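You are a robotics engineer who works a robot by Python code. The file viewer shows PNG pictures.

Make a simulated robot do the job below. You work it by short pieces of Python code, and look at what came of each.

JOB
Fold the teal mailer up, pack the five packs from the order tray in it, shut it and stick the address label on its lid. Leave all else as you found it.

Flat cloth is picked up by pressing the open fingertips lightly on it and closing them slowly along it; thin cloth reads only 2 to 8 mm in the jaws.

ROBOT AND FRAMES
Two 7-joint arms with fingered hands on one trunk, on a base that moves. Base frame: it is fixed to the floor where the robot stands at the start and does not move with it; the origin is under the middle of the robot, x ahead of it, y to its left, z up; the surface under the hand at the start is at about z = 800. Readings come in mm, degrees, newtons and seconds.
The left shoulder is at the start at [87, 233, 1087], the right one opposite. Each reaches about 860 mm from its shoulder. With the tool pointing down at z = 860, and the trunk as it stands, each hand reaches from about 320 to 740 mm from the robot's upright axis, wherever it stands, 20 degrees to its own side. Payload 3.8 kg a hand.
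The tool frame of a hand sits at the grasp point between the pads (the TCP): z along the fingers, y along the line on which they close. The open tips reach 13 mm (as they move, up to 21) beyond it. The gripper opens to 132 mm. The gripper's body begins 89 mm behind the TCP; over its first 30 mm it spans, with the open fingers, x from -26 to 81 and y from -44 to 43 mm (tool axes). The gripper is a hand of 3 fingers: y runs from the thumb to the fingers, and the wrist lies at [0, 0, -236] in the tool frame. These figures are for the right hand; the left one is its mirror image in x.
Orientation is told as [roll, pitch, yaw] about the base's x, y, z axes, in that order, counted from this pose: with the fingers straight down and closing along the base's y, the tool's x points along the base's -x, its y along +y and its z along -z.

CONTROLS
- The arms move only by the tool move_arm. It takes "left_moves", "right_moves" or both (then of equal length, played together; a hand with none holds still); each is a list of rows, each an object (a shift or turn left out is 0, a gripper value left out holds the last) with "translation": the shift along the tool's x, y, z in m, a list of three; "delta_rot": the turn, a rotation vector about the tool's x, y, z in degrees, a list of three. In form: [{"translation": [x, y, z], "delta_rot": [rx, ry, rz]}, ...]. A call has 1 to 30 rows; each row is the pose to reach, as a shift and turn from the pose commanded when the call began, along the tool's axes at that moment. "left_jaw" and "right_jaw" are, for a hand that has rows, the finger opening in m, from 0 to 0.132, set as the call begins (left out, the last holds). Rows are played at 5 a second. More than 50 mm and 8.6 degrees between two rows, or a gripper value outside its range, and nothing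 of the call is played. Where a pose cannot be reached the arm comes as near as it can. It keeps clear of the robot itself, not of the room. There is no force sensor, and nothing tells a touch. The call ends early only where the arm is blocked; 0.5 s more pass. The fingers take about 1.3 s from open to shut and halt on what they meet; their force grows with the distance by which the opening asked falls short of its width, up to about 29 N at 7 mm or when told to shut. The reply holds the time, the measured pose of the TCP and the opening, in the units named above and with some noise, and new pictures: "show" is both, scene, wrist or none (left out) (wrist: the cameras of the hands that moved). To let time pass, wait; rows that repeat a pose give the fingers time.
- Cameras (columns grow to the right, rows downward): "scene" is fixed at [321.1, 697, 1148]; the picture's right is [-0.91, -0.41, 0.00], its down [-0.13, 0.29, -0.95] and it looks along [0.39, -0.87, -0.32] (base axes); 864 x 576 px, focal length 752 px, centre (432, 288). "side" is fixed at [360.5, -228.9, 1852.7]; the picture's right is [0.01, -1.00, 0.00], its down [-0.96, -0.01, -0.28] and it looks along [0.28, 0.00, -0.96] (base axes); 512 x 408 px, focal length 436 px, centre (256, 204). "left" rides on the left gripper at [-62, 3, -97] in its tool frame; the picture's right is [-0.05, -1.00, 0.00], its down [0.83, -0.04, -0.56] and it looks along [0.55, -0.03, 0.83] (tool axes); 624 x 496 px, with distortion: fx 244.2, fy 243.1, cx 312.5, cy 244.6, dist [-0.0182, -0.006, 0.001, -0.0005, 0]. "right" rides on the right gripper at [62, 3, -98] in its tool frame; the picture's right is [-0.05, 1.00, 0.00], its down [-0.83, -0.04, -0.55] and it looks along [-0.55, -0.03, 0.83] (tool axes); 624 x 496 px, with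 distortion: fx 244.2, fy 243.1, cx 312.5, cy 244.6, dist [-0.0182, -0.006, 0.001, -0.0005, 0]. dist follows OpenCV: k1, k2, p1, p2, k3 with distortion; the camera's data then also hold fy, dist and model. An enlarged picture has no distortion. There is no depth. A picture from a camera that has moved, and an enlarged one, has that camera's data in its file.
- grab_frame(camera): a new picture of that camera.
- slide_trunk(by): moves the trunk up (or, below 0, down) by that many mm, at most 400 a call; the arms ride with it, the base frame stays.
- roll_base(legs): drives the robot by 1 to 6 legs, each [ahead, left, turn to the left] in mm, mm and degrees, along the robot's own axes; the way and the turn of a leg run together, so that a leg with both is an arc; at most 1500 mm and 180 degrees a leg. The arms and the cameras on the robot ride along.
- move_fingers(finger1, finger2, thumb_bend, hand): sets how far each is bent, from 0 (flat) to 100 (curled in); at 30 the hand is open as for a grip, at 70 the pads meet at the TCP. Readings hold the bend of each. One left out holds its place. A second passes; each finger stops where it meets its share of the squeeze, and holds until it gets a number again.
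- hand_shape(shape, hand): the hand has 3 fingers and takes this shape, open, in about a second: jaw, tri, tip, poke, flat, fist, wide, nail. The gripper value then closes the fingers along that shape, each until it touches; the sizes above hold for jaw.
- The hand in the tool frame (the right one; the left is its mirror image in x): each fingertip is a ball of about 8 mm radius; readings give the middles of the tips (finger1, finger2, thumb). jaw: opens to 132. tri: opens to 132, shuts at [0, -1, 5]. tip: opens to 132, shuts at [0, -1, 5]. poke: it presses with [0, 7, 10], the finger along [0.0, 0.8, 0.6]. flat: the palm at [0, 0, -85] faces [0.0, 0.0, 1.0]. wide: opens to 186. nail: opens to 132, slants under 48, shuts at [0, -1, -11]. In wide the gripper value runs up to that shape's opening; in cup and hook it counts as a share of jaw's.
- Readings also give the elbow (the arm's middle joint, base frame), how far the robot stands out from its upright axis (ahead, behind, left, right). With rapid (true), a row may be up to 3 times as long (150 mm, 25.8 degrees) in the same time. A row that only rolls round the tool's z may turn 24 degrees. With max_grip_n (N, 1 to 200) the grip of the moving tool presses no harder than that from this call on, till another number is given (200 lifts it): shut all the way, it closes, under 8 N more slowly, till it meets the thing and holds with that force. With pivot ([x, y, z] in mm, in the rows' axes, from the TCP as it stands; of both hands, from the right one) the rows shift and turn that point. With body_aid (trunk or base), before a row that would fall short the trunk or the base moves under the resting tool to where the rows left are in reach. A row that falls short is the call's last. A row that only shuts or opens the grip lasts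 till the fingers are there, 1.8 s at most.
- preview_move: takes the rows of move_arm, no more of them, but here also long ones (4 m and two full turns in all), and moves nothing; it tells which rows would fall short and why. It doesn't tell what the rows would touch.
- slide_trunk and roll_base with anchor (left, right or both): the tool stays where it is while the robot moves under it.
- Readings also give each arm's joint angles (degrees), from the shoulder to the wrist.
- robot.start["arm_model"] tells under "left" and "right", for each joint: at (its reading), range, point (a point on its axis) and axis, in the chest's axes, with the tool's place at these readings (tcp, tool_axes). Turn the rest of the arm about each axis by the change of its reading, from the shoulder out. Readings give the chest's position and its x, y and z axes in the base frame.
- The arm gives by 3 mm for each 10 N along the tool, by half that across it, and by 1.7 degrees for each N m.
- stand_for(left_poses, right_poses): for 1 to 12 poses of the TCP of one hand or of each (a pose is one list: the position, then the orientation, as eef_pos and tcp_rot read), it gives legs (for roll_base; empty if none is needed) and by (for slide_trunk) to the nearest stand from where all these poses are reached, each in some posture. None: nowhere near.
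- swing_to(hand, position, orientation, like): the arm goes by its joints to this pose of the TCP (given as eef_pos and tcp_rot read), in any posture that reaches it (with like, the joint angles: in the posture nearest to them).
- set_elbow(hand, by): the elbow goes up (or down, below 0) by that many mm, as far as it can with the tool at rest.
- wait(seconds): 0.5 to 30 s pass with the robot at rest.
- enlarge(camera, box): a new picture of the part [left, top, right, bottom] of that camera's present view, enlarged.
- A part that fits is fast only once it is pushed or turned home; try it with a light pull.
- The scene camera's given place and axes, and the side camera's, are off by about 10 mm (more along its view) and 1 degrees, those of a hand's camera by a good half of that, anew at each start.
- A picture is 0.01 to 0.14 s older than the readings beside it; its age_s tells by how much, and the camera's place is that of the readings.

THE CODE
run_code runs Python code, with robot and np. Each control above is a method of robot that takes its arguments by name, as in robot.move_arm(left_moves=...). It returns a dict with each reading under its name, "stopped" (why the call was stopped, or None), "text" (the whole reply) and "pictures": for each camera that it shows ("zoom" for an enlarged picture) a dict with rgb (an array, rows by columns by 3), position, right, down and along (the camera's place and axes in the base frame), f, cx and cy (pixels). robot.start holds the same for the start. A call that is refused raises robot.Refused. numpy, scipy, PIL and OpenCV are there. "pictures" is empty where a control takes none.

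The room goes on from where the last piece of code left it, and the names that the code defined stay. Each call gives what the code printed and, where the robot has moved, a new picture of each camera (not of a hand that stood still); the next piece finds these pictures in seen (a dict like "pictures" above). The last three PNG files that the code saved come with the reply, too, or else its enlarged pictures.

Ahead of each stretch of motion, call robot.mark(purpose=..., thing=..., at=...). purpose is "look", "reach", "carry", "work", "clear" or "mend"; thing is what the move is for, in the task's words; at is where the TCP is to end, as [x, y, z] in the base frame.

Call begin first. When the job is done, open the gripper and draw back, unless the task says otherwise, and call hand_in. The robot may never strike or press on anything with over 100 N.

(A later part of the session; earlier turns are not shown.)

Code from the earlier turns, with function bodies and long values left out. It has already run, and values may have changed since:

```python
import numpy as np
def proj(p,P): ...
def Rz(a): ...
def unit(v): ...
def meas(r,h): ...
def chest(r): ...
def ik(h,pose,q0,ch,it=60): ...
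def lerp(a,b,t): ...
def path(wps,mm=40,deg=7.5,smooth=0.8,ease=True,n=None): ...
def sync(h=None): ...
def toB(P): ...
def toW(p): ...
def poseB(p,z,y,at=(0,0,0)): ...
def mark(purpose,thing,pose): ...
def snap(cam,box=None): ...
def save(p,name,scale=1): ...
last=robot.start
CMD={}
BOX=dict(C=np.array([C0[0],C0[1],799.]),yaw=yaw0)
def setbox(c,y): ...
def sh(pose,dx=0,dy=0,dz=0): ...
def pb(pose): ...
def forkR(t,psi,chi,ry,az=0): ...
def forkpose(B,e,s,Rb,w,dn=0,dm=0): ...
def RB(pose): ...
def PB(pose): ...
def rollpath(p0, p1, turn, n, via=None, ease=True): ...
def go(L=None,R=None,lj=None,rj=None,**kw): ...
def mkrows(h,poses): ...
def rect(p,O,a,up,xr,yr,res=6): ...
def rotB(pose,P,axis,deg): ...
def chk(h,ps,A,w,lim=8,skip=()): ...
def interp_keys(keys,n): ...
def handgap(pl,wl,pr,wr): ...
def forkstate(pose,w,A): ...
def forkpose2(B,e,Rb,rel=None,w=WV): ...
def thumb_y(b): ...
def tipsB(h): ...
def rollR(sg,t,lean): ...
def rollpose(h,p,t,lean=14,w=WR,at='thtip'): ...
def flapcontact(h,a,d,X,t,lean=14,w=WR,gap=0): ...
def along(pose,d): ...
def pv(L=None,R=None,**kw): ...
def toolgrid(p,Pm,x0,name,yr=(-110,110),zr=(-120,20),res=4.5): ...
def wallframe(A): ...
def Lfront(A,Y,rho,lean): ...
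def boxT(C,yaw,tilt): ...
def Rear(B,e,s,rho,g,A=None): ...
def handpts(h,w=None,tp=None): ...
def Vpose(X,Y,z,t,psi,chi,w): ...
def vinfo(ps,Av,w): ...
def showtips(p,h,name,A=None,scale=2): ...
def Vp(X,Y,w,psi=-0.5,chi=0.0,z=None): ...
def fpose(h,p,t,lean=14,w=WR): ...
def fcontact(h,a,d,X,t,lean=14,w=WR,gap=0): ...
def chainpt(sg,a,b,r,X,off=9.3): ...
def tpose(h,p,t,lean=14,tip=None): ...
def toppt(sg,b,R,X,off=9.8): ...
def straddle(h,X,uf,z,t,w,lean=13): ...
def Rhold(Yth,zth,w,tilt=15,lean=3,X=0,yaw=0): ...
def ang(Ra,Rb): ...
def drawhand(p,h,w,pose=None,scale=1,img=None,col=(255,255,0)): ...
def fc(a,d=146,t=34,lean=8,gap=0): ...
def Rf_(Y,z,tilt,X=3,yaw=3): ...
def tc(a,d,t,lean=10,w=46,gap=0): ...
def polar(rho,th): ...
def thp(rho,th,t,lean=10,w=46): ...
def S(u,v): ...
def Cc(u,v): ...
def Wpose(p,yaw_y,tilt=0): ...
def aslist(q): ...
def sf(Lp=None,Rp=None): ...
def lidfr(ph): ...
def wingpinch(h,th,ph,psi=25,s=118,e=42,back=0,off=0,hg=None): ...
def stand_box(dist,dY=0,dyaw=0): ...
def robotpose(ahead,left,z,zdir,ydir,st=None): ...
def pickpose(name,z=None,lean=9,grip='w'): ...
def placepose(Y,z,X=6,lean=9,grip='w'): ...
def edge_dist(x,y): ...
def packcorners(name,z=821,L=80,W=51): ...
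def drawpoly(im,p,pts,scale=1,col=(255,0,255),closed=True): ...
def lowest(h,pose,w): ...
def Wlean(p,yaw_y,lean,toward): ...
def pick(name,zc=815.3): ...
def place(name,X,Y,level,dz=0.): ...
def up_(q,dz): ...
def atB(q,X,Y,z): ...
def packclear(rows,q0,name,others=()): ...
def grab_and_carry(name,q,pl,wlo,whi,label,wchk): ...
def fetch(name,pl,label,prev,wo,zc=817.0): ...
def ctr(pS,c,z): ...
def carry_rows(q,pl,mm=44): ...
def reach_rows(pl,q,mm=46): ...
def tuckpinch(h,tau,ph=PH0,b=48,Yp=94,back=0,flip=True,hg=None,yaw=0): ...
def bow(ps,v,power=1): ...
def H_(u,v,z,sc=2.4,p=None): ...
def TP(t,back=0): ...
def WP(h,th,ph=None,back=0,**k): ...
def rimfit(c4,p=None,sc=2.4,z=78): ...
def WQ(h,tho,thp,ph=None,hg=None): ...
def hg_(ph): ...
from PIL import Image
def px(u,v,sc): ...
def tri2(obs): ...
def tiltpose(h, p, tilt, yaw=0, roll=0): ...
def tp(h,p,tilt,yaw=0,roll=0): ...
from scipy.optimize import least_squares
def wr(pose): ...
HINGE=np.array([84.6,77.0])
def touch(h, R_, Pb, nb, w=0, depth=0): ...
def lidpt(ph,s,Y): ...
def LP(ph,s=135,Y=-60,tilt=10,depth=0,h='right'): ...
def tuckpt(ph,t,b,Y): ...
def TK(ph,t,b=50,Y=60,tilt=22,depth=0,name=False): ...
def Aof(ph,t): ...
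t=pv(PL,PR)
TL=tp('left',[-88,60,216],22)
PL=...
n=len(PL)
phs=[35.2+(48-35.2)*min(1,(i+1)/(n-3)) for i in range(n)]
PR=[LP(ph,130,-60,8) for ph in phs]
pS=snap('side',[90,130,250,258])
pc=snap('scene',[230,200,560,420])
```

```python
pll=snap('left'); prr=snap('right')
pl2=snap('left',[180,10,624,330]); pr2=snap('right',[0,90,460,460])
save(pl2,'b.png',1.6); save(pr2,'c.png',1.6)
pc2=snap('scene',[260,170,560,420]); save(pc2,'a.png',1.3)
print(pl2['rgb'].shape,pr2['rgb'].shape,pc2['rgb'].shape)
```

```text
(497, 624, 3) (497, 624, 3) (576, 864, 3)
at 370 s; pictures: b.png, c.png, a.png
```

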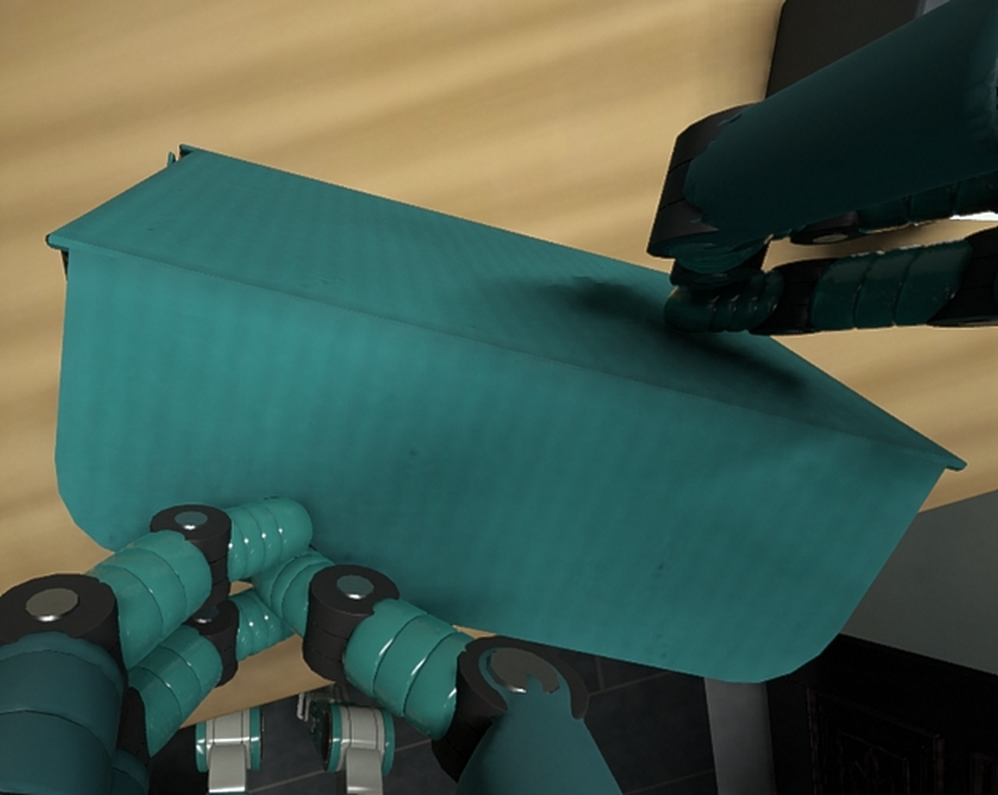

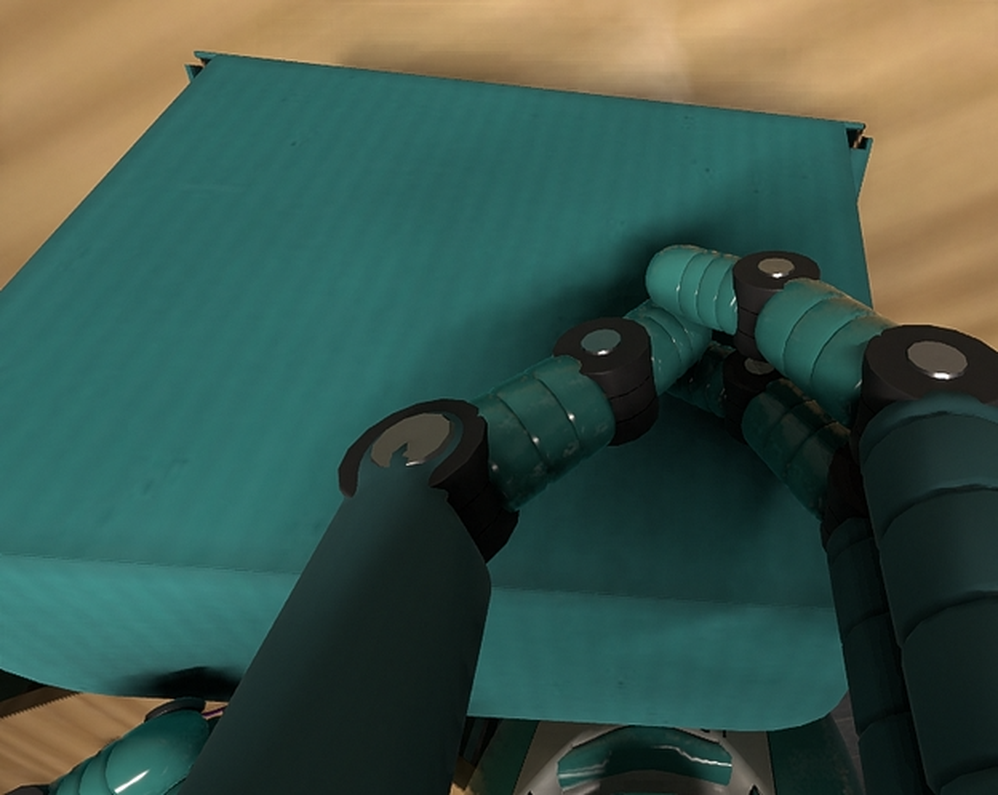

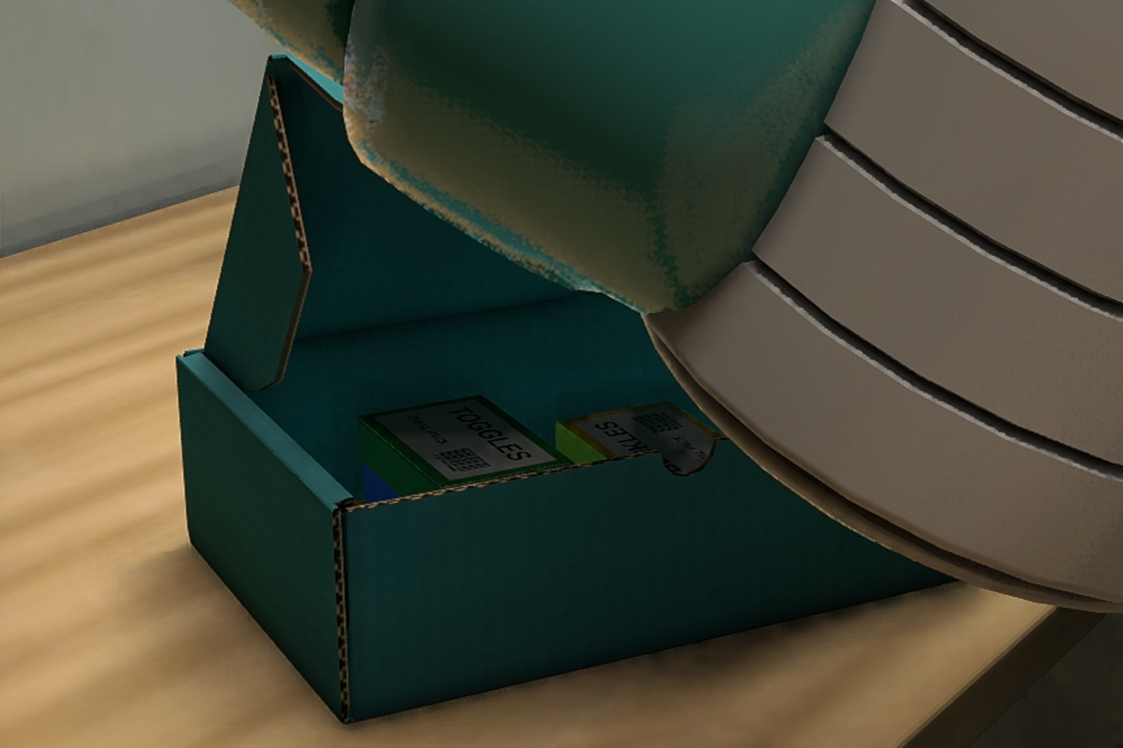

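```python
def mp(name,ph,t):
    u,n=lidfr(ph); u2,n2=lidfr(ph+t); H=np.array([HINGE[0],0,HINGE[1]])
    s=1 if name[-1]=='L' else -1; k=name[:-1]; Yv=np.array([0,s,0.])
    cr=H+u*158
    return {'bw':H+Yv*123+[1,0,1],'lid':cr+Yv*115.5,'t48':cr+u2*48.5+Yv*110.5-n2*1.5,'t70':cr+u2*70+Yv*89-n2*1.5,
            'rb':np.array([80.5,0,78.5])+Yv*127.6,'rf':np.array([-83,0,78.])+Yv*127.6,'bf':np.array([-83.,0,0])+Yv*126.5,'bb':np.array([83.,0,0])+Yv*126.5}[k]
def ptfit(obs,ph0,t0,fix=(),set_=True):
    x0=np.array([BOX['C'][0],BOX['C'][1],BOX['yaw'],ph0,t0])
    def res(x):
        o=[]
        for p,sc,nm,uv,wt in obs:
            W=np.array([x[0],x[1],799.])+Rz(x[2])@mp(nm,x[3],x[4])
            d=np.linalg.norm(W-np.array(p['position']))/p['f']
            o+=list((np.array(proj(p,W)).ravel()[:2]-np.array(px(*uv,sc)))*d*wt)
        o+=[(x[3]-ph0)*(10 if 'ph' in fix else .01),(x[4]-t0)*(10 if 't' in fix else .01)]
        return np.array(o)
    r=least_squares(res,x0,loss='soft_l1'); x=r.x
    print('C',x[:2].round(1),'yaw',x[2].round(2),'phi',x[3].round(1),'tuck',x[4].round(1),'res',[(o[2],e.round(1).tolist()) for o,e in zip(obs,res(x)[:-2].reshape(-1,2))])
    if set_: setbox(np.array([x[0],x[1],799.]),x[2])
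    return x
obs=[(pl2,1.6,'bwL',(181,147),1),(pl2,1.6,'lidL',(47,239),1),(pl2,1.6,'lidR',(965,466),1),(pl2,1.6,'t70R',(735,682),.5),(pl2,1.6,'t48L',(59,485),.5),(pl2,1.6,'t48R',(838,635),.5),
(pr2,1.6,'bwL',(195,52),1),(pr2,1.6,'bwR',(865,125),1),(pr2,1.6,'rbL',(186,66),.5),(pr2,1.6,'rbR',(872,140),.5),
(pc2,1.3,'bfL',(345,722),.4),(pc2,1.3,'rfL',(335,510),.4),(pc2,1.3,'rbL',(177,357),.4),(pc2,1.3,'lidL',(270,57),.4)]
x=ptfit(obs,38,52)
for h in ('left','right'): print(h,pb(meas(last,h)),tipsB(h))
n_=Rz(-9.49)@np.array([1.,0,0])
for nm in ('bfL','bfR'): print(nm,((toW(mp(nm,0,0))-np.array([545.8,384.1,799]))@n_).round(1))
print(chk('right',[meas(last,'right')],Aof(x[3],x[4]),0,lim=20),chk('left',[meas(last,'left')],Aof(x[3],x[4]),0,lim=20))
```

```text
C [645.2 -13.1] yaw -38.5 phi 35.4 tuck 61.4 res [('bwL', [1.8, -0.4]), ('lidL', [3.3, -0.1]), ('lidR', [-2.9, -1.1]), ('t70R', [-0.1, -0.1]), ('t48L', [0.2, -3.5]), ('t48R', [0.6, -1.0]), ('bwL', [-0.3, 0.7]), ('bwR', [-0.9, 0.9]), ('rbL', [-0.3, 0.5]), ('rbR', [-0.1, 0.6]), ('bfL', [0.5, 1.0]), ('rfL', [0.2, 0.1]), ('rbL', [0.7, 0.1]), ('lidL', [0.4, 0.9])]
left P[-69.1  46.8 215.3] x[-0.92 -0.15 -0.37] y[-0.16  0.99  0.  ] z[ 0.37  0.06 -0.93] [array([-57.4,  51.3, 217.1]), array([-78.9,  47.2, 206.5]), array([-68.1,  46.2, 213.8])]
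right P[ 42.7 -56.  176.8] x[0.98 0.15 0.14] y[ 0.16 -0.99 -0.  ] z[ 0.14  0.03 -0.99] [array([ 55. , -57.4, 175.2]), array([ 32.2, -58.8, 171.8]), array([ 42.9, -56.2, 175.5])]
bfL 152.3
bfR 29.6
{'lid': (2.3, 0)} {'tuck': (-2.4, 0)}
at 370 s; pictures: none, as the robot has not moved
```

```python
from scipy.optimize import brentq
def LT(ph,t,b,w=50,Y=28,gap=0,tau=None,info=False):
    P,n=handpts('left',w); n=np.array(n); dist=P[:,2]>-40
    mf=np.array([k.startswith('f') for k in n])&dist; mt=np.array([k.startswith('th') for k in n])&dist
    Pt,nt=tuckpt(ph,t,b,Y); Pl,nl=lidpt(ph,100,Y)
    def place(ta):
        a=np.radians(ta); z=np.array([np.sin(a),0,-np.cos(a)]); y=np.array([-np.cos(a),0,-np.sin(a)]); Rb=np.column_stack([np.cross(y,z),y,z])
        Q=P[:,:3]@Rb.T; d=Q[mf]@nt-P[mf,3]; i=np.argmin(d)
        tip=Q[list(n).index('f1tip')]; c=tip-nt*(tip@nt-d[i]); c[1]=0
        T=Pt-c; dl=(Q[mt]+T-Pl)@nl-P[mt,3]; j=np.argmin(dl)
        return T,z,y,dl[j],n[mf][i],n[mt][j],(Q[mt][j]+T-np.array([HINGE[0],Y,HINGE[1]]))@lidfr(ph)[0]
    if tau is None: tau=brentq(lambda a:place(a)[3]-gap,-40,60)
    T,z,y,dl,nf,nth,s=place(tau)
    if info: return poseB(T,z,y),(round(tau,1),round(dl,1),nf,nth,round(s))
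    return poseB(T,z,y)
qL=np.array(last['left_joint angles']); qL[6]+=85
for w in (44,52):
  for ph,t,b in ((36,60,44),(38,72,44),(42,85,43),(46,97,42),(52,107,42),(58,107,42),(64,107,42),(69,106,40),(73,102,30)):
    T,inf=LT(ph,t,b,w,info=True); q,er,_=ik('left',T,qL,chest(last))
    print(w,ph,t,toB(T[0]).round(0),inf,chk('left',[T],Aof(ph,t),w,lim=15),np.round(q),round(er,1))
```

```text
44 36 60 [-24.  28. 211.] (-10.6, np.float64(0.0), np.str_('f1nail'), np.str_('thtip'), 147) {'lid': (-0.0, 0), 'tuck': (-0.8, 0)} [139.  43. -89.  76. -56.  99.  53.] 0.2
44 38 72 [-29.  28. 202.] (-0.1, np.float64(-0.0), np.str_('f1nail'), np.str_('thtip'), 146) {'lid': (0.0, 0), 'tuck': (-0.9, 0)} [137.  49. -83.  90. -67.  93.  62.] 0.1
44 42 85 [-34.  28. 186.] (9.5, np.float64(-0.0), np.str_('f1tip'), np.str_('thtip'), 141) {'lid': (0.0, 0), 'tuck': (-0.9, 0)} [134.  52. -80. 103. -77.  88.  70.] 0.0
44 46 97 [-36.  28. 172.] (15.1, np.float64(-0.0), np.str_('f1tip'), np.str_('thtip'), 134) {'lid': (0.0, 0), 'tuck': (-0.9, 0)} [132.  54. -80. 110. -84.  85.  76.] 0.0
44 52 107 [-39.  28. 154.] (21.3, np.float64(-0.0), np.str_('f1tip'), np.str_('thtip'), 126) {'lid': (0.0, 0), 'tuck': (-0.9, 0)} [130.  55. -80. 117. -92.  83.  83.] 0.0
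44 58 107 [-47.  28. 141.] (27.3, np.float64(-0.0), np.str_('f1tip'), np.str_('thtip'), 126) {'lid': (0.0, 0), 'tuck': (-0.9, 0)} [ 129.   56.  -82.  124. -101.   81.   90.] 0.0
44 64 107 [-53.  28. 127.] (33.3, np.float64(-0.0), np.str_('f1tip'), np.str_('thtip'), 126) {'lid': (0.0, 0), 'tuck': (-0.9, 0)} [ 129.   56.  -84.  131. -111.   82.   98.] 0.0
44 69 106 [-56.  28. 115.] (34.9, np.float64(-0.0), np.str_('f1tip'), np.str_('thtip'), 124) {'F': (9.5, 0), 'lid': (0.0, 0), 'tuck': (-0.9, 0)} [ 128.   55.  -86.  133. -115.   82.  101.] 0.1
44 73 102 [-55.  28. 111.] (24.4, np.float64(0.0), np.str_('f1tip'), np.str_('thtip'), 118) {'F': (6.4, 0), 'lid': (0.0, 0), 'tuck': (-0.9, 0)} [ 127.   55.  -83.  125. -102.   80.   91.] 0.0
52 36 60 [-20.  28. 206.] (-16.6, np.float64(-0.0), np.str_('f1nail'), np.str_('thtip'), 136) {'lid': (-0.0, 0), 'tuck': (-0.8, 0)} [140.  39. -94.  68. -50. 102.  47.] 0.2
52 38 72 [-24.  28. 196.] (-8.2, np.float64(-0.0), np.str_('f1tip'), np.str_('thtip'), 133) {'lid': (0.0, 0), 'tuck': (-0.9, 0)} [137.  45. -87.  80. -60.  96.  55.] 0.1
52 42 85 [-29.  28. 182.] (-0.4, np.float64(-0.0), np.str_('f1tip'), np.str_('thtip'), 127) {'lid': (0.0, 0), 'tuck': (-0.9, 0)} [135.  49. -83.  91. -68.  91.  62.] 0.1
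52 46 97 [-30.  28. 167.] (4.7, np.float64(-0.0), np.str_('f1tip'), np.str_('thtip'), 119) {'lid': (0.0, 0), 'tuck': (-0.9, 0)} [133.  50. -82.  98. -74.  88.  67.] 0.0
52 52 107 [-33.  28. 150.] (10.8, np.float64(-0.0), np.str_('f1tip'), np.str_('thtip'), 112) {'lid': (0.0, 0), 'tuck': (-0.9, 0)} [131.  52. -81. 106. -82.  85.  73.] 0.0
52 58 107 [-40.  28. 137.] (16.8, np.float64(-0.0), np.str_('f1tip'), np.str_('thtip'), 112) {'lid': (0.0, 0), 'tuck': (-0.9, 0)} [129.  54. -81. 114. -90.  82.  80.] 0.0
52 64 107 [-46.  28. 124.] (22.8, np.float64(-0.0), np.str_('f1tip'), np.str_('thtip'), 112) {'lid': (0.0, 0), 'tuck': (-0.9, 0)} [128.  55. -82. 121. -98.  81.  87.] 0.0
52 69 106 [-49.  28. 114.] (25.4, np.float64(-0.0), np.str_('f1tip'), np.str_('thtip'), 111) {'F': (8.2, 0), 'lid': (0.0, 0), 'tuck': (-0.9, 0)} [ 127.   55.  -83.  124. -103.   80.   91.] 0.0
52 73 102 [-50.  28. 110.] (18.4, np.float64(-0.0), np.str_('f1tip'), np.str_('thtip'), 107) {'F': (6.0, 0), 'lid': (0.0, 0), 'tuck': (-0.9, 0)} [127.  54. -83. 119. -95.  80.  85.] 0.0
at 370 s; pictures: none, as the robot has not moved
```

```python
wT=48; YT=24
def BS(Y=18,z=50,tilt=10,lean=25,gap=1.0,yaw=0):
    zt=np.array([np.tan(np.radians(tilt)),np.tan(np.radians(lean)),-1.]); zt=unit(zt)
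    y=unit(np.cross(zt,Rz(yaw)@np.array([1.,0,0])))
    p_=poseB([130,Y,z],zt,y)
    P,n=handpts('right',0); Rb=Rz(BOX['yaw']).T@p_[1]; Q=P[:,:3]@Rb.T+np.array([130,Y,z])
    # outer face of the back wall: X=83.5 at z=0 to 86.1 at z=77, rounded on top
    d=np.where(Q[:,2]<77,Q[:,0]-(83.5+2.6*Q[:,2]/77),np.hypot(Q[:,0]-84.6,Q[:,2]-77)-1.5)-P[:,3]
    i=np.argmin(d)
    return sh(p_,gap-d[i],0,0),(n[i],Q[i].round(0))
seq=[(36.5,66,44),(38,74,44),(42,86,43),(46,97,42),(52,107,42),(58,107,42),(64,107,42),(69,106,40),(73,102,30)]
Ls=[LT(*s_,wT,YT) for s_ in seq]
print([LT(*s_,wT,YT,info=True)[1][0] for s_ in seq])
for tilt,lean in ((10,25),(8,35),(14,30),(5,40)):
    B_,inf=BS(tilt=tilt,lean=lean); q,er,_=ik('right',B_,np.array(last['right_joint angles']),chest(last))
    print(tilt,lean,pb(B_),inf,np.round(q),round(er,1),chk('right',[B_],Aof(36,60),0,lim=25),[round(handgap(l,wT,B_,0)) for l in Ls])
print(round(handgap(Ls[0],wT,CMD['right'],0)))
```

```text
[-9.5, -3.4, 4.3, 9.3, 15.4, 21.4, 27.4, 29.6, 21.2]
10 25 P[118.1  18.   50. ] x[ 0.99 -0.07  0.14] y[ 0.   -0.91 -0.42] z[ 0.16  0.42 -0.89] ('f2p', array([110., -39.,  78.])) [105.  44. -66.  78. -94.  67. -22.] 0.1 {'B': (1.0, 0), 'lid': (1.0, 0)} [51, 54, 59, 58, 59, 65, 72, 76, 71]
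8 35 P[116.9  18.   50. ] x[ 0.99 -0.07  0.09] y[-0.   -0.82 -0.57] z[ 0.11  0.57 -0.81] ('f2p', array([110., -49.,  83.])) [ 99.  46. -61.  79. -89.  61. -28.] 0.0 {'B': (1.1, 0), 'lid': (1.1, 0)} [78, 79, 78, 76, 75, 80, 85, 89, 86]
14 30 P[122.3  18.   50. ] x[ 0.98 -0.11  0.18] y[-0.   -0.87 -0.5 ] z[ 0.21  0.49 -0.85] ('f2p', array([106., -43.,  79.])) [102.  46. -64.  82. -97.  61. -20.] 0.0 {'B': (1.1, 0), 'lid': (1.1, 0)} [61, 64, 66, 64, 63, 68, 74, 78, 75]
5 40 P[114.6  18.   50. ] x[ 1.   -0.04  0.05] y[ 0.   -0.77 -0.64] z[ 0.07  0.64 -0.76] ('f2p', array([114., -52.,  78.])) [ 96.  47. -58.  78. -84.  59. -34.] 0.1 {'B': (1.0, 0), 'lid': (1.0, 0)} [89, 90, 88, 86, 85, 89, 94, 97, 94]
-10
at 370 s; pictures: none, as the robot has not moved
```

```python
for Y in (45,52,60): print(Y,round(handgap(LT(36.5,66,44,wT,Y,tau=-5),wT,CMD['right'],0)))
YT=54
Ls=[LT(*s_,wT,YT) for s_ in seq]
def contacts(p_):
    P,n=handpts('right',0); Q=np.array([toB(p_[0]+p_[1]@v) for v in P[:,:3]])
    d=np.where(Q[:,2]<77,Q[:,0]-(83.5+2.6*Q[:,2]/77),np.hypot(Q[:,0]-84.6,Q[:,2]-77)-1.5)-P[:,3]
    o={}
    for k,q_,d_ in zip(n,Q,d):
        if d_<8 and (k not in o or d_<o[k][0]): o[str(k)]=(round(float(d_),1),int(q_[1]),int(q_[2]))
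    return o
for tilt,lean,yaw,Y,z in ((10,25,20,50,52),(10,25,28,50,52),(6,25,15,55,55),(12,20,22,45,55),(5,30,15,60,55),(0,30,10,60,55)):
    B_,inf=BS(Y=Y,z=z,tilt=tilt,lean=lean,yaw=yaw); q,er,_=ik('right',B_,np.array(last['right_joint angles']),chest(last))
    print(tilt,lean,yaw,toB(B_[0]).round(0),contacts(B_),np.round(q),round(er,1),chk('right',[B_],Aof(36,60),0,lim=25),[round(handgap(l,wT,B_,0)) for l in Ls[::2]])
```

```text
45 12
52 19
60 26
10 25 20 [109.  50.  52.] {'f2p': (5.8, -9, 81), 'thd': (7.4, 61, 68), 'thm': (2.3, 63, 80)} [106.  39. -66.  76. -96.  67. -39.] 0.3 {'B': (2.2, 0), 'lid': (-0.4, 0)} [44, 51, 56, 72, 70]
10 25 28 [113.  50.  52.] {'thm': (2.8, 62, 79)} [106.  39. -66.  74. -96.  67. -48.] 0.0 {'B': (2.8, 0), 'lid': (2.8, 0)} [46, 53, 58, 75, 72]
6 25 15 [105.  55.  55.] {'f2tip': (2.6, 47, 45), 'f2d': (3.0, 41, 47), 'f2m': (2.4, 24, 54), 'f2p': (1.0, -3, 76), 'thd': (5.2, 66, 71), 'thm': (1.7, 66, 77)} [107.  38. -66.  72. -91.  69. -37.] 0.3 {'B': (1.0, 0), 'lid': (1.0, 0)} [42, 51, 57, 70, 68]
12 20 22 [111.  45.  55.] {'thm': (2.6, 61, 81)} [109.  38. -69.  75. -98.  70. -39.] 0.1 {'B': (2.6, 0), 'lid': (1.4, 0)} [31, 40, 48, 68, 64]
5 30 15 [105.  60.  55.] {'f2tip': (2.1, 53, 44), 'f2d': (2.6, 47, 46), 'f2m': (2.1, 29, 51), 'f2p': (1.1, -1, 78), 'thd': (5.3, 69, 72), 'thm': (2.0, 69, 78)} [104.  38. -63.  72. -90.  66. -39.] 0.0 {'B': (1.1, 0), 'lid': (1.1, 0)} [52, 59, 61, 73, 72]
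0 30 10 [105.  60.  55.] {'f2tip': (1.0, 54, 45), 'f2d': (1.5, 47, 47), 'f2m': (1.0, 29, 52), 'f2p': (1.3, 0, 71), 'f2nail': (7.6, 56, 37), 'thd': (7.6, 69, 73), 'thm': (5.1, 69, 79)} [105.  37. -62.  66. -85.  69. -40.] 0.0 {'B': (1.0, 0), 'lid': (1.9, 0)} [60, 66, 67, 80, 78]
at 370 s; pictures: none, as the robot has not moved
```

```python
YT=56
sync()
L0=LT(36.5,66,44,wT,YT,tau=-4); print(pb(L0),LT(36.5,66,44,wT,YT,tau=-4,info=True)[1])
Lh=sh(L0,-3,0,16)
PL,g=rollpath(CMD['left'],Lh,85,9,via=[[-70,56,250],[-45,64,245]]); print(g)
PL+= [lerp(Lh,L0,.55),L0]
for i,p_ in enumerate(PL): print(i,toB(p_[0]).round(0),chk('left',[p_],Aof(35.4,52),min(wT,12*(i+1)),lim=20),round(handgap(p_,min(wT,20*(i+1)),CMD['right'],0)))
print(pv(PL,None,rapid=True))
BK,_=BS(Y=66,z=55,tilt=5,lean=30,yaw=14,gap=1.5); print(pb(BK),contacts(BK))
r0=CMD['right']
def mid(u,p): 
    m=lerp(r0,BK,u); return (toW(np.array(p,float)),m[1])
PR=path([r0,mid(.1,[68,-52,180]),mid(.5,[118,-10,135]),mid(.9,[128,48,75]),sh(BK,10,-2,1),BK],mm=34,deg=7)
for i,p_ in enumerate(PR): print(i,toB(p_[0]).round(0),chk('right',[p_],Aof(36,60),0,lim=20),round(handgap(L0,wT,p_,0)))
print(pv(None,PR))
```

```text
P[-23.9  56.  208.3] x[ 0. -1.  0.] y[-1.    0.    0.07] z[-0.07  0.   -1.  ] (-4, np.float64(4.4), np.str_('f1nail'), np.str_('thtip'), 146)
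-80.78152383891997
0 [-69.  49. 223.] {'tuck': (-4.9, 0)} 61
1 [-67.  52. 230.] {'tuck': (1.2, 0)} 54
2 [-64.  54. 236.] {'tuck': (7.1, 0)} 44
3 [-58.  57. 240.] {'tuck': (11.5, 0)} 38
4 [-52.  59. 240.] {'tuck': (10.9, 0)} 36
5 [-44.  59. 238.] {'lid': (18.8, 0), 'tuck': (8.6, 0)} 39
6 [-37.  59. 234.] {'lid': (13.8, 0), 'tuck': (6.3, 0)} 39
7 [-31.  58. 229.] {'lid': (9.8, 0), 'tuck': (3.2, 0)} 34
8 [-27.  56. 224.] {'lid': (8.4, 0), 'tuck': (0.1, 0)} 30
9 [-25.  56. 215.] {'lid': (4.6, 0), 'tuck': (-6.3, 0)} 26
10 [-24.  56. 208.] {'lid': (1.6, 0), 'tuck': (-8.2, 0)} 24
every row is in reach
P[105.7  66.   55. ] x[0.97 0.15 0.17] y[ 0.21 -0.85 -0.47] z[ 0.08  0.5  -0.86] {'f2tip': (3.1, 59, 44), 'f2d': (3.5, 53, 46), 'f2m': (2.8, 35, 51), 'f2p': (1.6, 4, 78), 'thd': (6.7, 75, 73), 'thm': (3.5, 75, 78)}
0 [ 57. -51. 175.] {'lid': (13.2, 0)} 31
1 [ 81. -39. 165.] {} 47
2 [101. -22. 148.] {} 58
3 [115.  -3. 128.] {} 59
4 [122.  18. 106.] {} 60
5 [123.  40.  83.] {'B': (19.1, 0), 'lid': (19.1, 0)} 61
6 [114.  58.  64.] {'B': (9.5, 0), 'lid': (9.5, 0)} 59
7 [106.  66.  55.] {'B': (1.5, 0), 'lid': (1.5, 0)} 56
every row is in reach
at 372 s; pictures: scene, side
```

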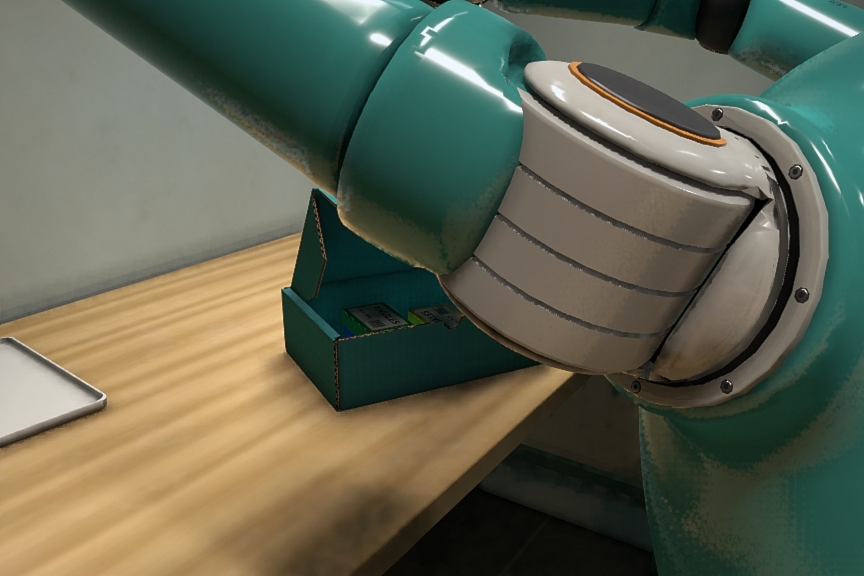

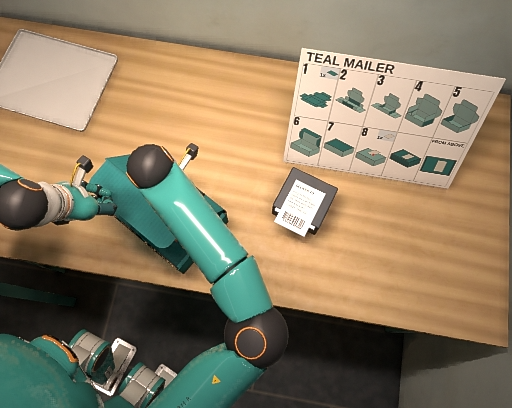

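```python
PL,g=rollpath(CMD['left'],Lh,-85,9,via=[[-70,56,252],[-45,64,246]])
PL+= [lerp(Lh,L0,.55),L0]
mark('reach','lid and tuck flap of the teal mailer',L0)
go(PL,None,lj=wT,rapid=True)
print(pb(meas(last,'left')),np.round(last['left_joint angles']),last['left_grip_width'],tipsB('left'))
pll=snap('left'); prr=snap('right')
pc2=snap('scene',[260,170,560,420]); save(pc2,'a.png',1.3)
```

```text
P[-25.4  58.1 208.8] x[ 0. -1. -0.] y[-1.   -0.    0.07] z[-0.07  0.   -1.  ] [138.  51. -85.  86. -63.  96.  56.] 47.6 [array([-58.8,  69.8, 205.8]), array([-58.9,  45.8, 205.7]), array([  7.2,  58.1, 202.3])]
at 376 s; pictures: scene, left, side, a.png
```

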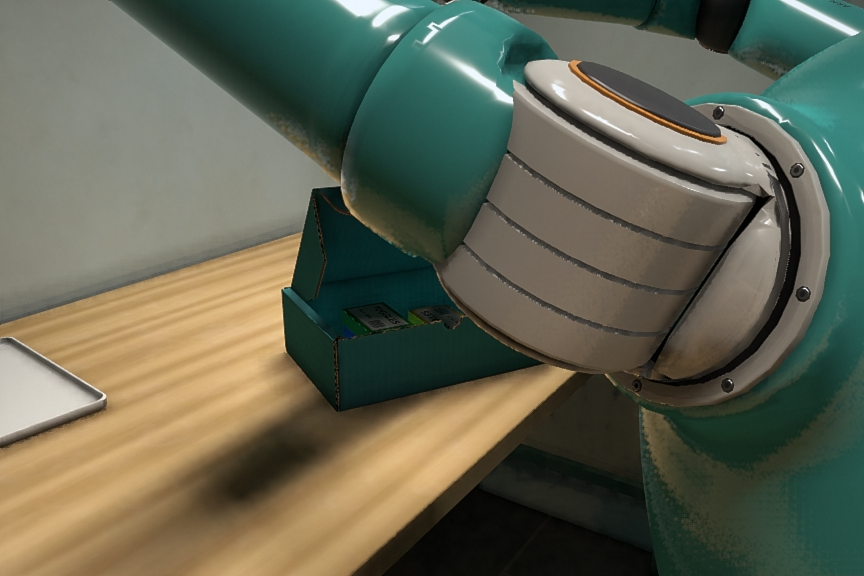

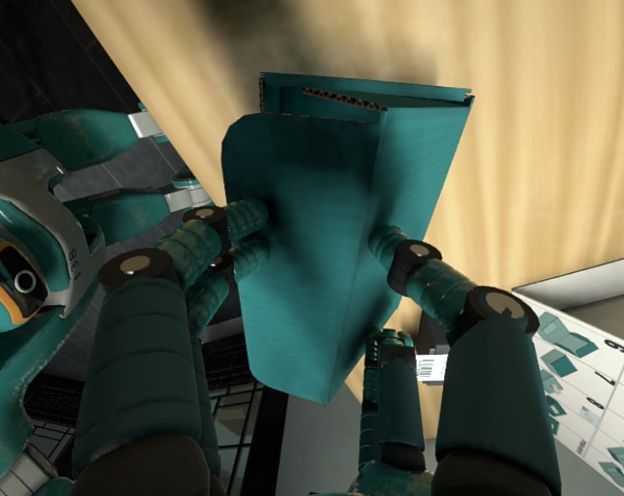

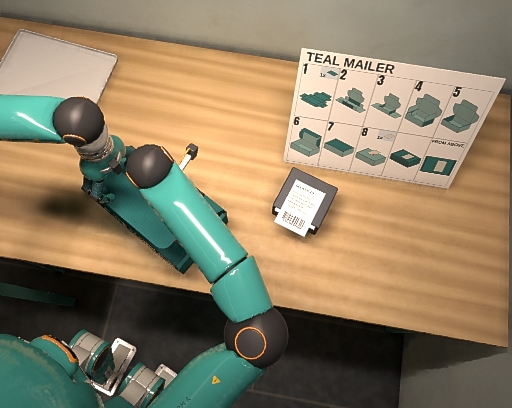

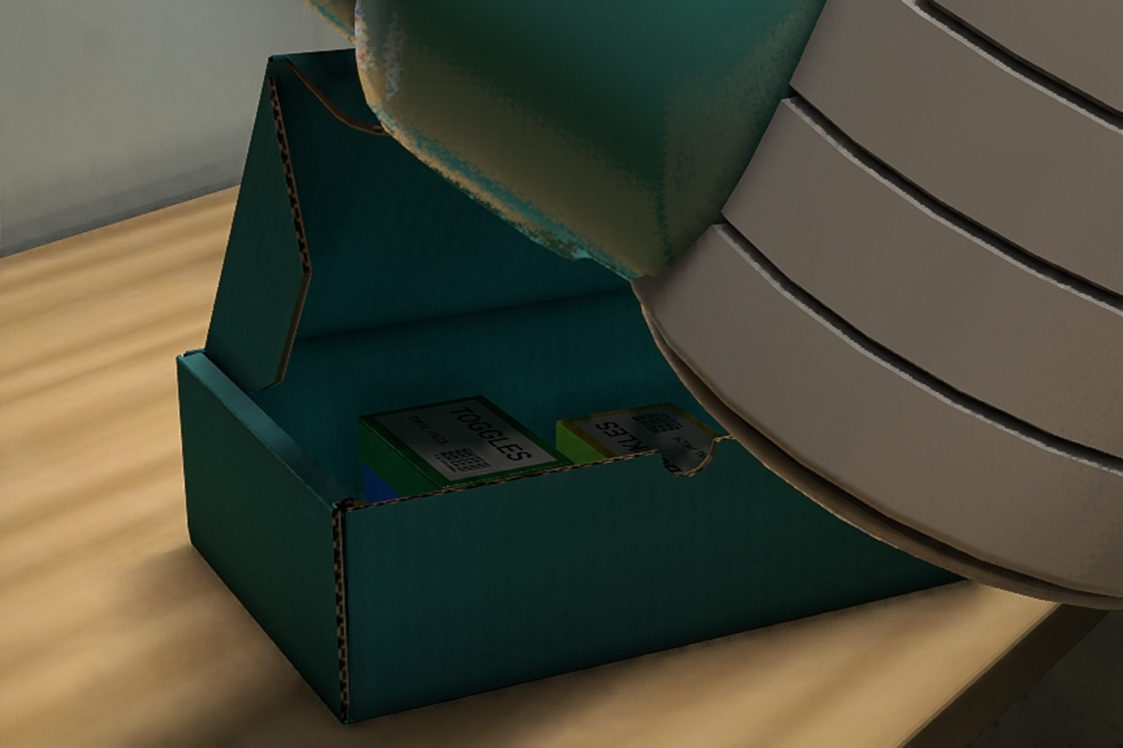

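```python
p1=snap('scene',[275,260,350,315]); im1=np.clip(p1['rgb'].astype(float)*2.2,0,255).astype(np.uint8); Image.fromarray(im1).save('a.png')
pl2=snap('left',[230,50,490,200]); im2=np.clip(pl2['rgb'].astype(float)*1.6,0,255).astype(np.uint8); Image.fromarray(im2).resize((1248,994),Image.LANCZOS).save('b.png')
```

```text
at 376 s; pictures: a.png, b.png
```

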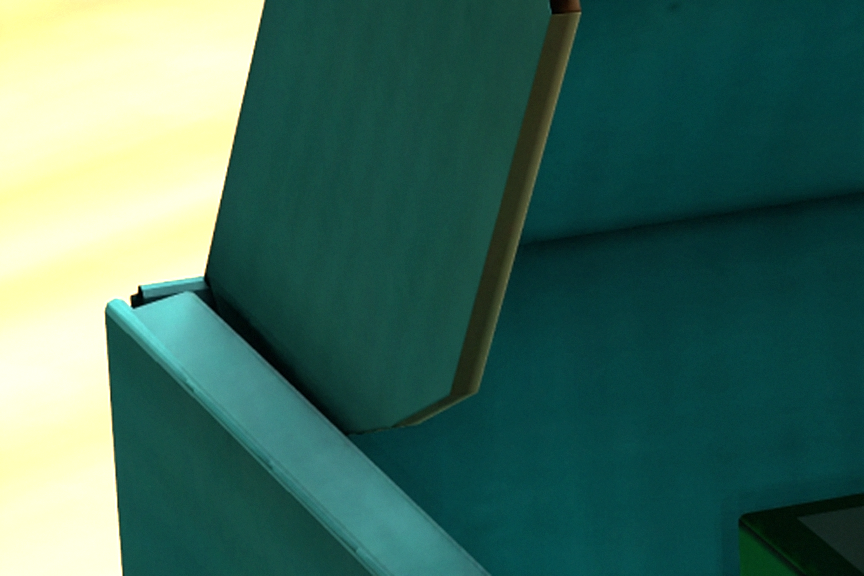

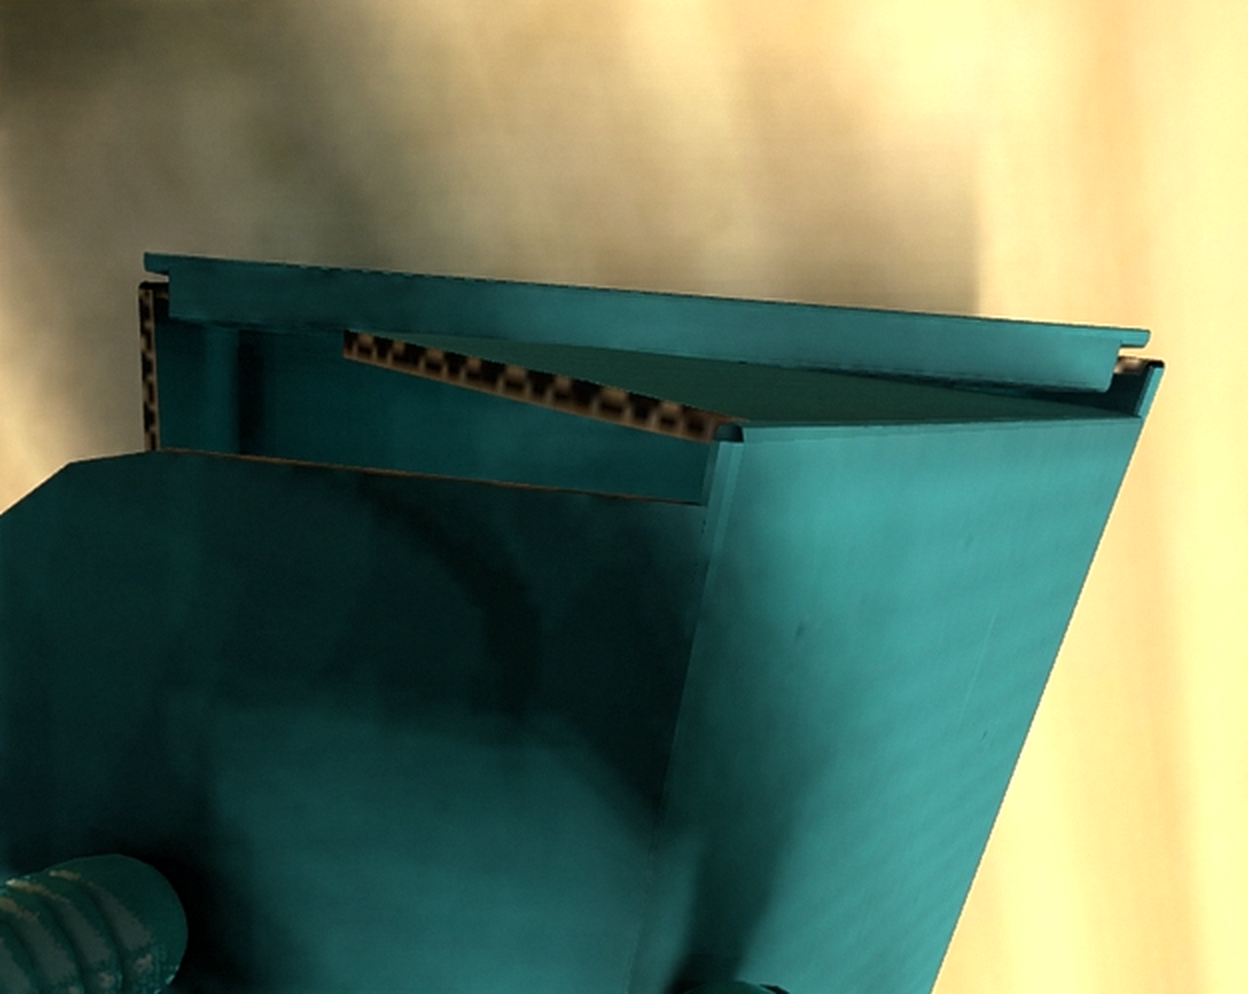

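```python
r0=CMD['right']
PR=path([r0,mid(.1,[68,-54,182]),mid(.5,[118,-12,137]),mid(.9,[130,48,77]),sh(BK,12,-2,1),BK],mm=34,deg=7)
PR=PR[:-1]+[sh(lerp(PR[-2],PR[-1],.7),2,0,0),PR[-1]]
mark('reach','back wall of the teal mailer',BK)
go(None,PR)
print(pb(meas(last,'right')),np.round(last['right_joint angles']),contacts(meas(last,'right')))
pll=snap('left'); prr=snap('right')
pc2=snap('scene',[230,170,530,420]); save(pc2,'a.png',1.3)
```

```text
P[104.6  64.7  56.1] x[0.97 0.15 0.17] y[ 0.21 -0.86 -0.47] z[ 0.07  0.49 -0.87] [110.  40. -73.  72. -82.  60. -39.] {'f2tip': (2.0, 58, 45), 'f2d': (2.4, 52, 47), 'f2m': (1.8, 34, 53), 'f2p': (0.7, 5, 72), 'thd': (5.6, 74, 74), 'thm': (2.6, 74, 79)}
at 378 s; pictures: scene, right, side, a.png
```

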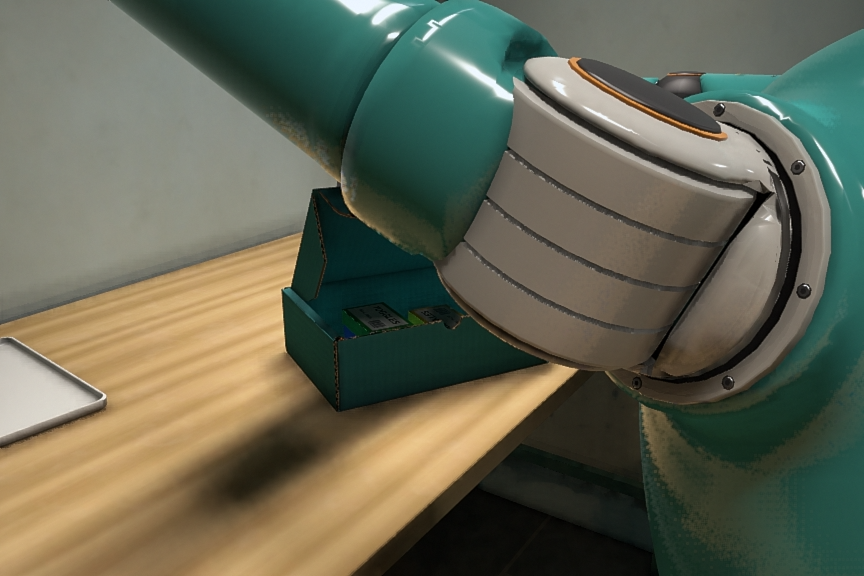

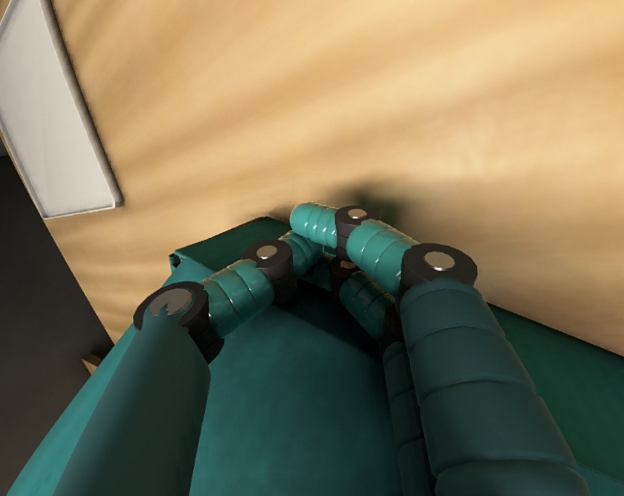

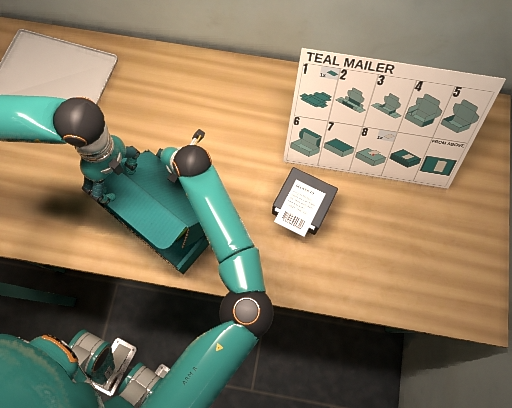

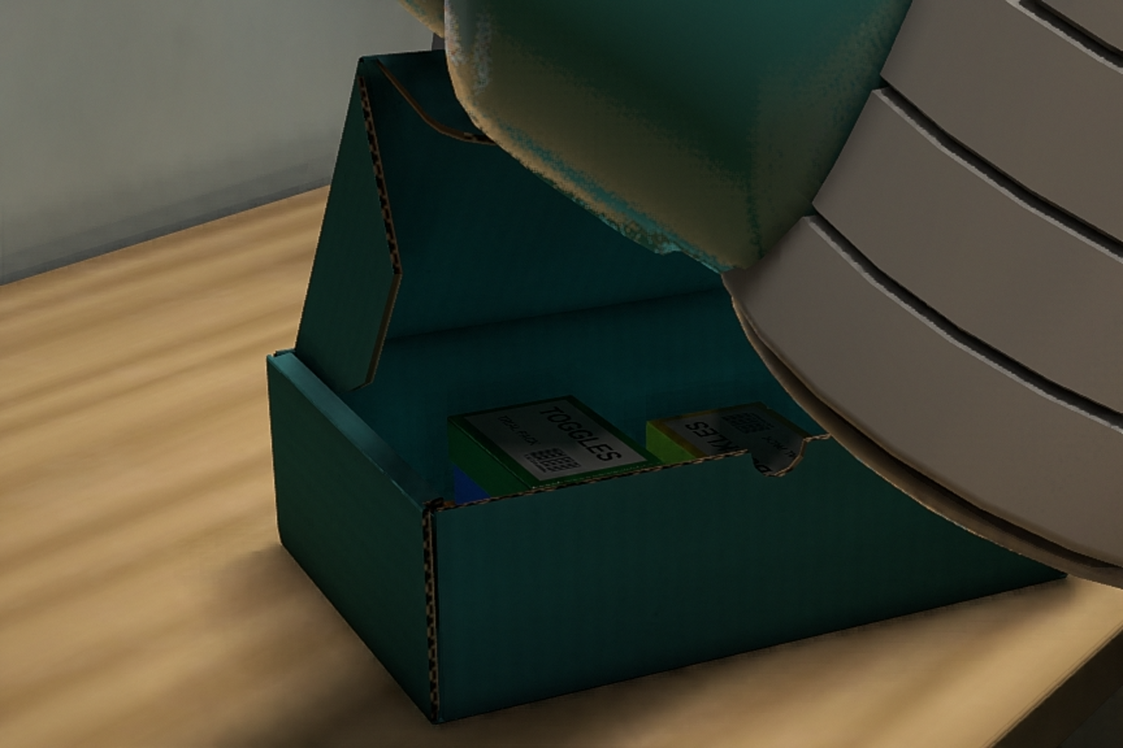

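```python
seq=[(37.2,71,44),(38.5,78,44),(40.5,85,43),(43,92,43),(46,98,42),(49,103,42),(52,106,42),(55,107,42),(57,107,42)]
PL=[LT(*s_,wT,YT) for s_ in seq]
print([LT(*s_,wT,YT,info=True)[1][0] for s_ in seq])
PL[0]=LT(*seq[0],wT,YT,tau=-3.5)
print(min(handgap(l,wT,CMD['right'],0) for l in PL))
mark('work','lid and tuck flap of the teal mailer',PL[-1])
go(PL,None)
print(pb(meas(last,'left')),pb(PL[-1]),last['left_grip_width'],tipsB('left'),pb(meas(last,'right')))
pll=snap('left'); prr=snap('right')
pc2=snap('scene',[230,190,560,420]); save(pc2,'a.png',1.3)
pS=snap('side',[90,140,250,278]); save(pS,'b.png',2.0)
```

```text
[-5.8, -0.9, 2.5, 7.0, 9.4, 12.6, 15.5, 18.4, 20.4]
54.88884337399489
P[-43.4  56.  143.7] x[-0. -1. -0.] y[-0.94  0.   -0.35] z[ 0.35  0.   -0.94] P[-42.   56.  141.2] x[ 0. -1.  0.] y[-0.94  0.   -0.35] z[ 0.35 -0.   -0.94] 47.2 [array([-72.7,  68.5, 127.2]), array([-72.3,  43.6, 127.1]), array([-12.5,  55.4, 150.7])] P[104.2  64.7  55.9] x[0.97 0.15 0.17] y[ 0.22 -0.86 -0.47] z[ 0.07  0.49 -0.87]
at 380 s; pictures: scene, left, side, a.png, b.png
```

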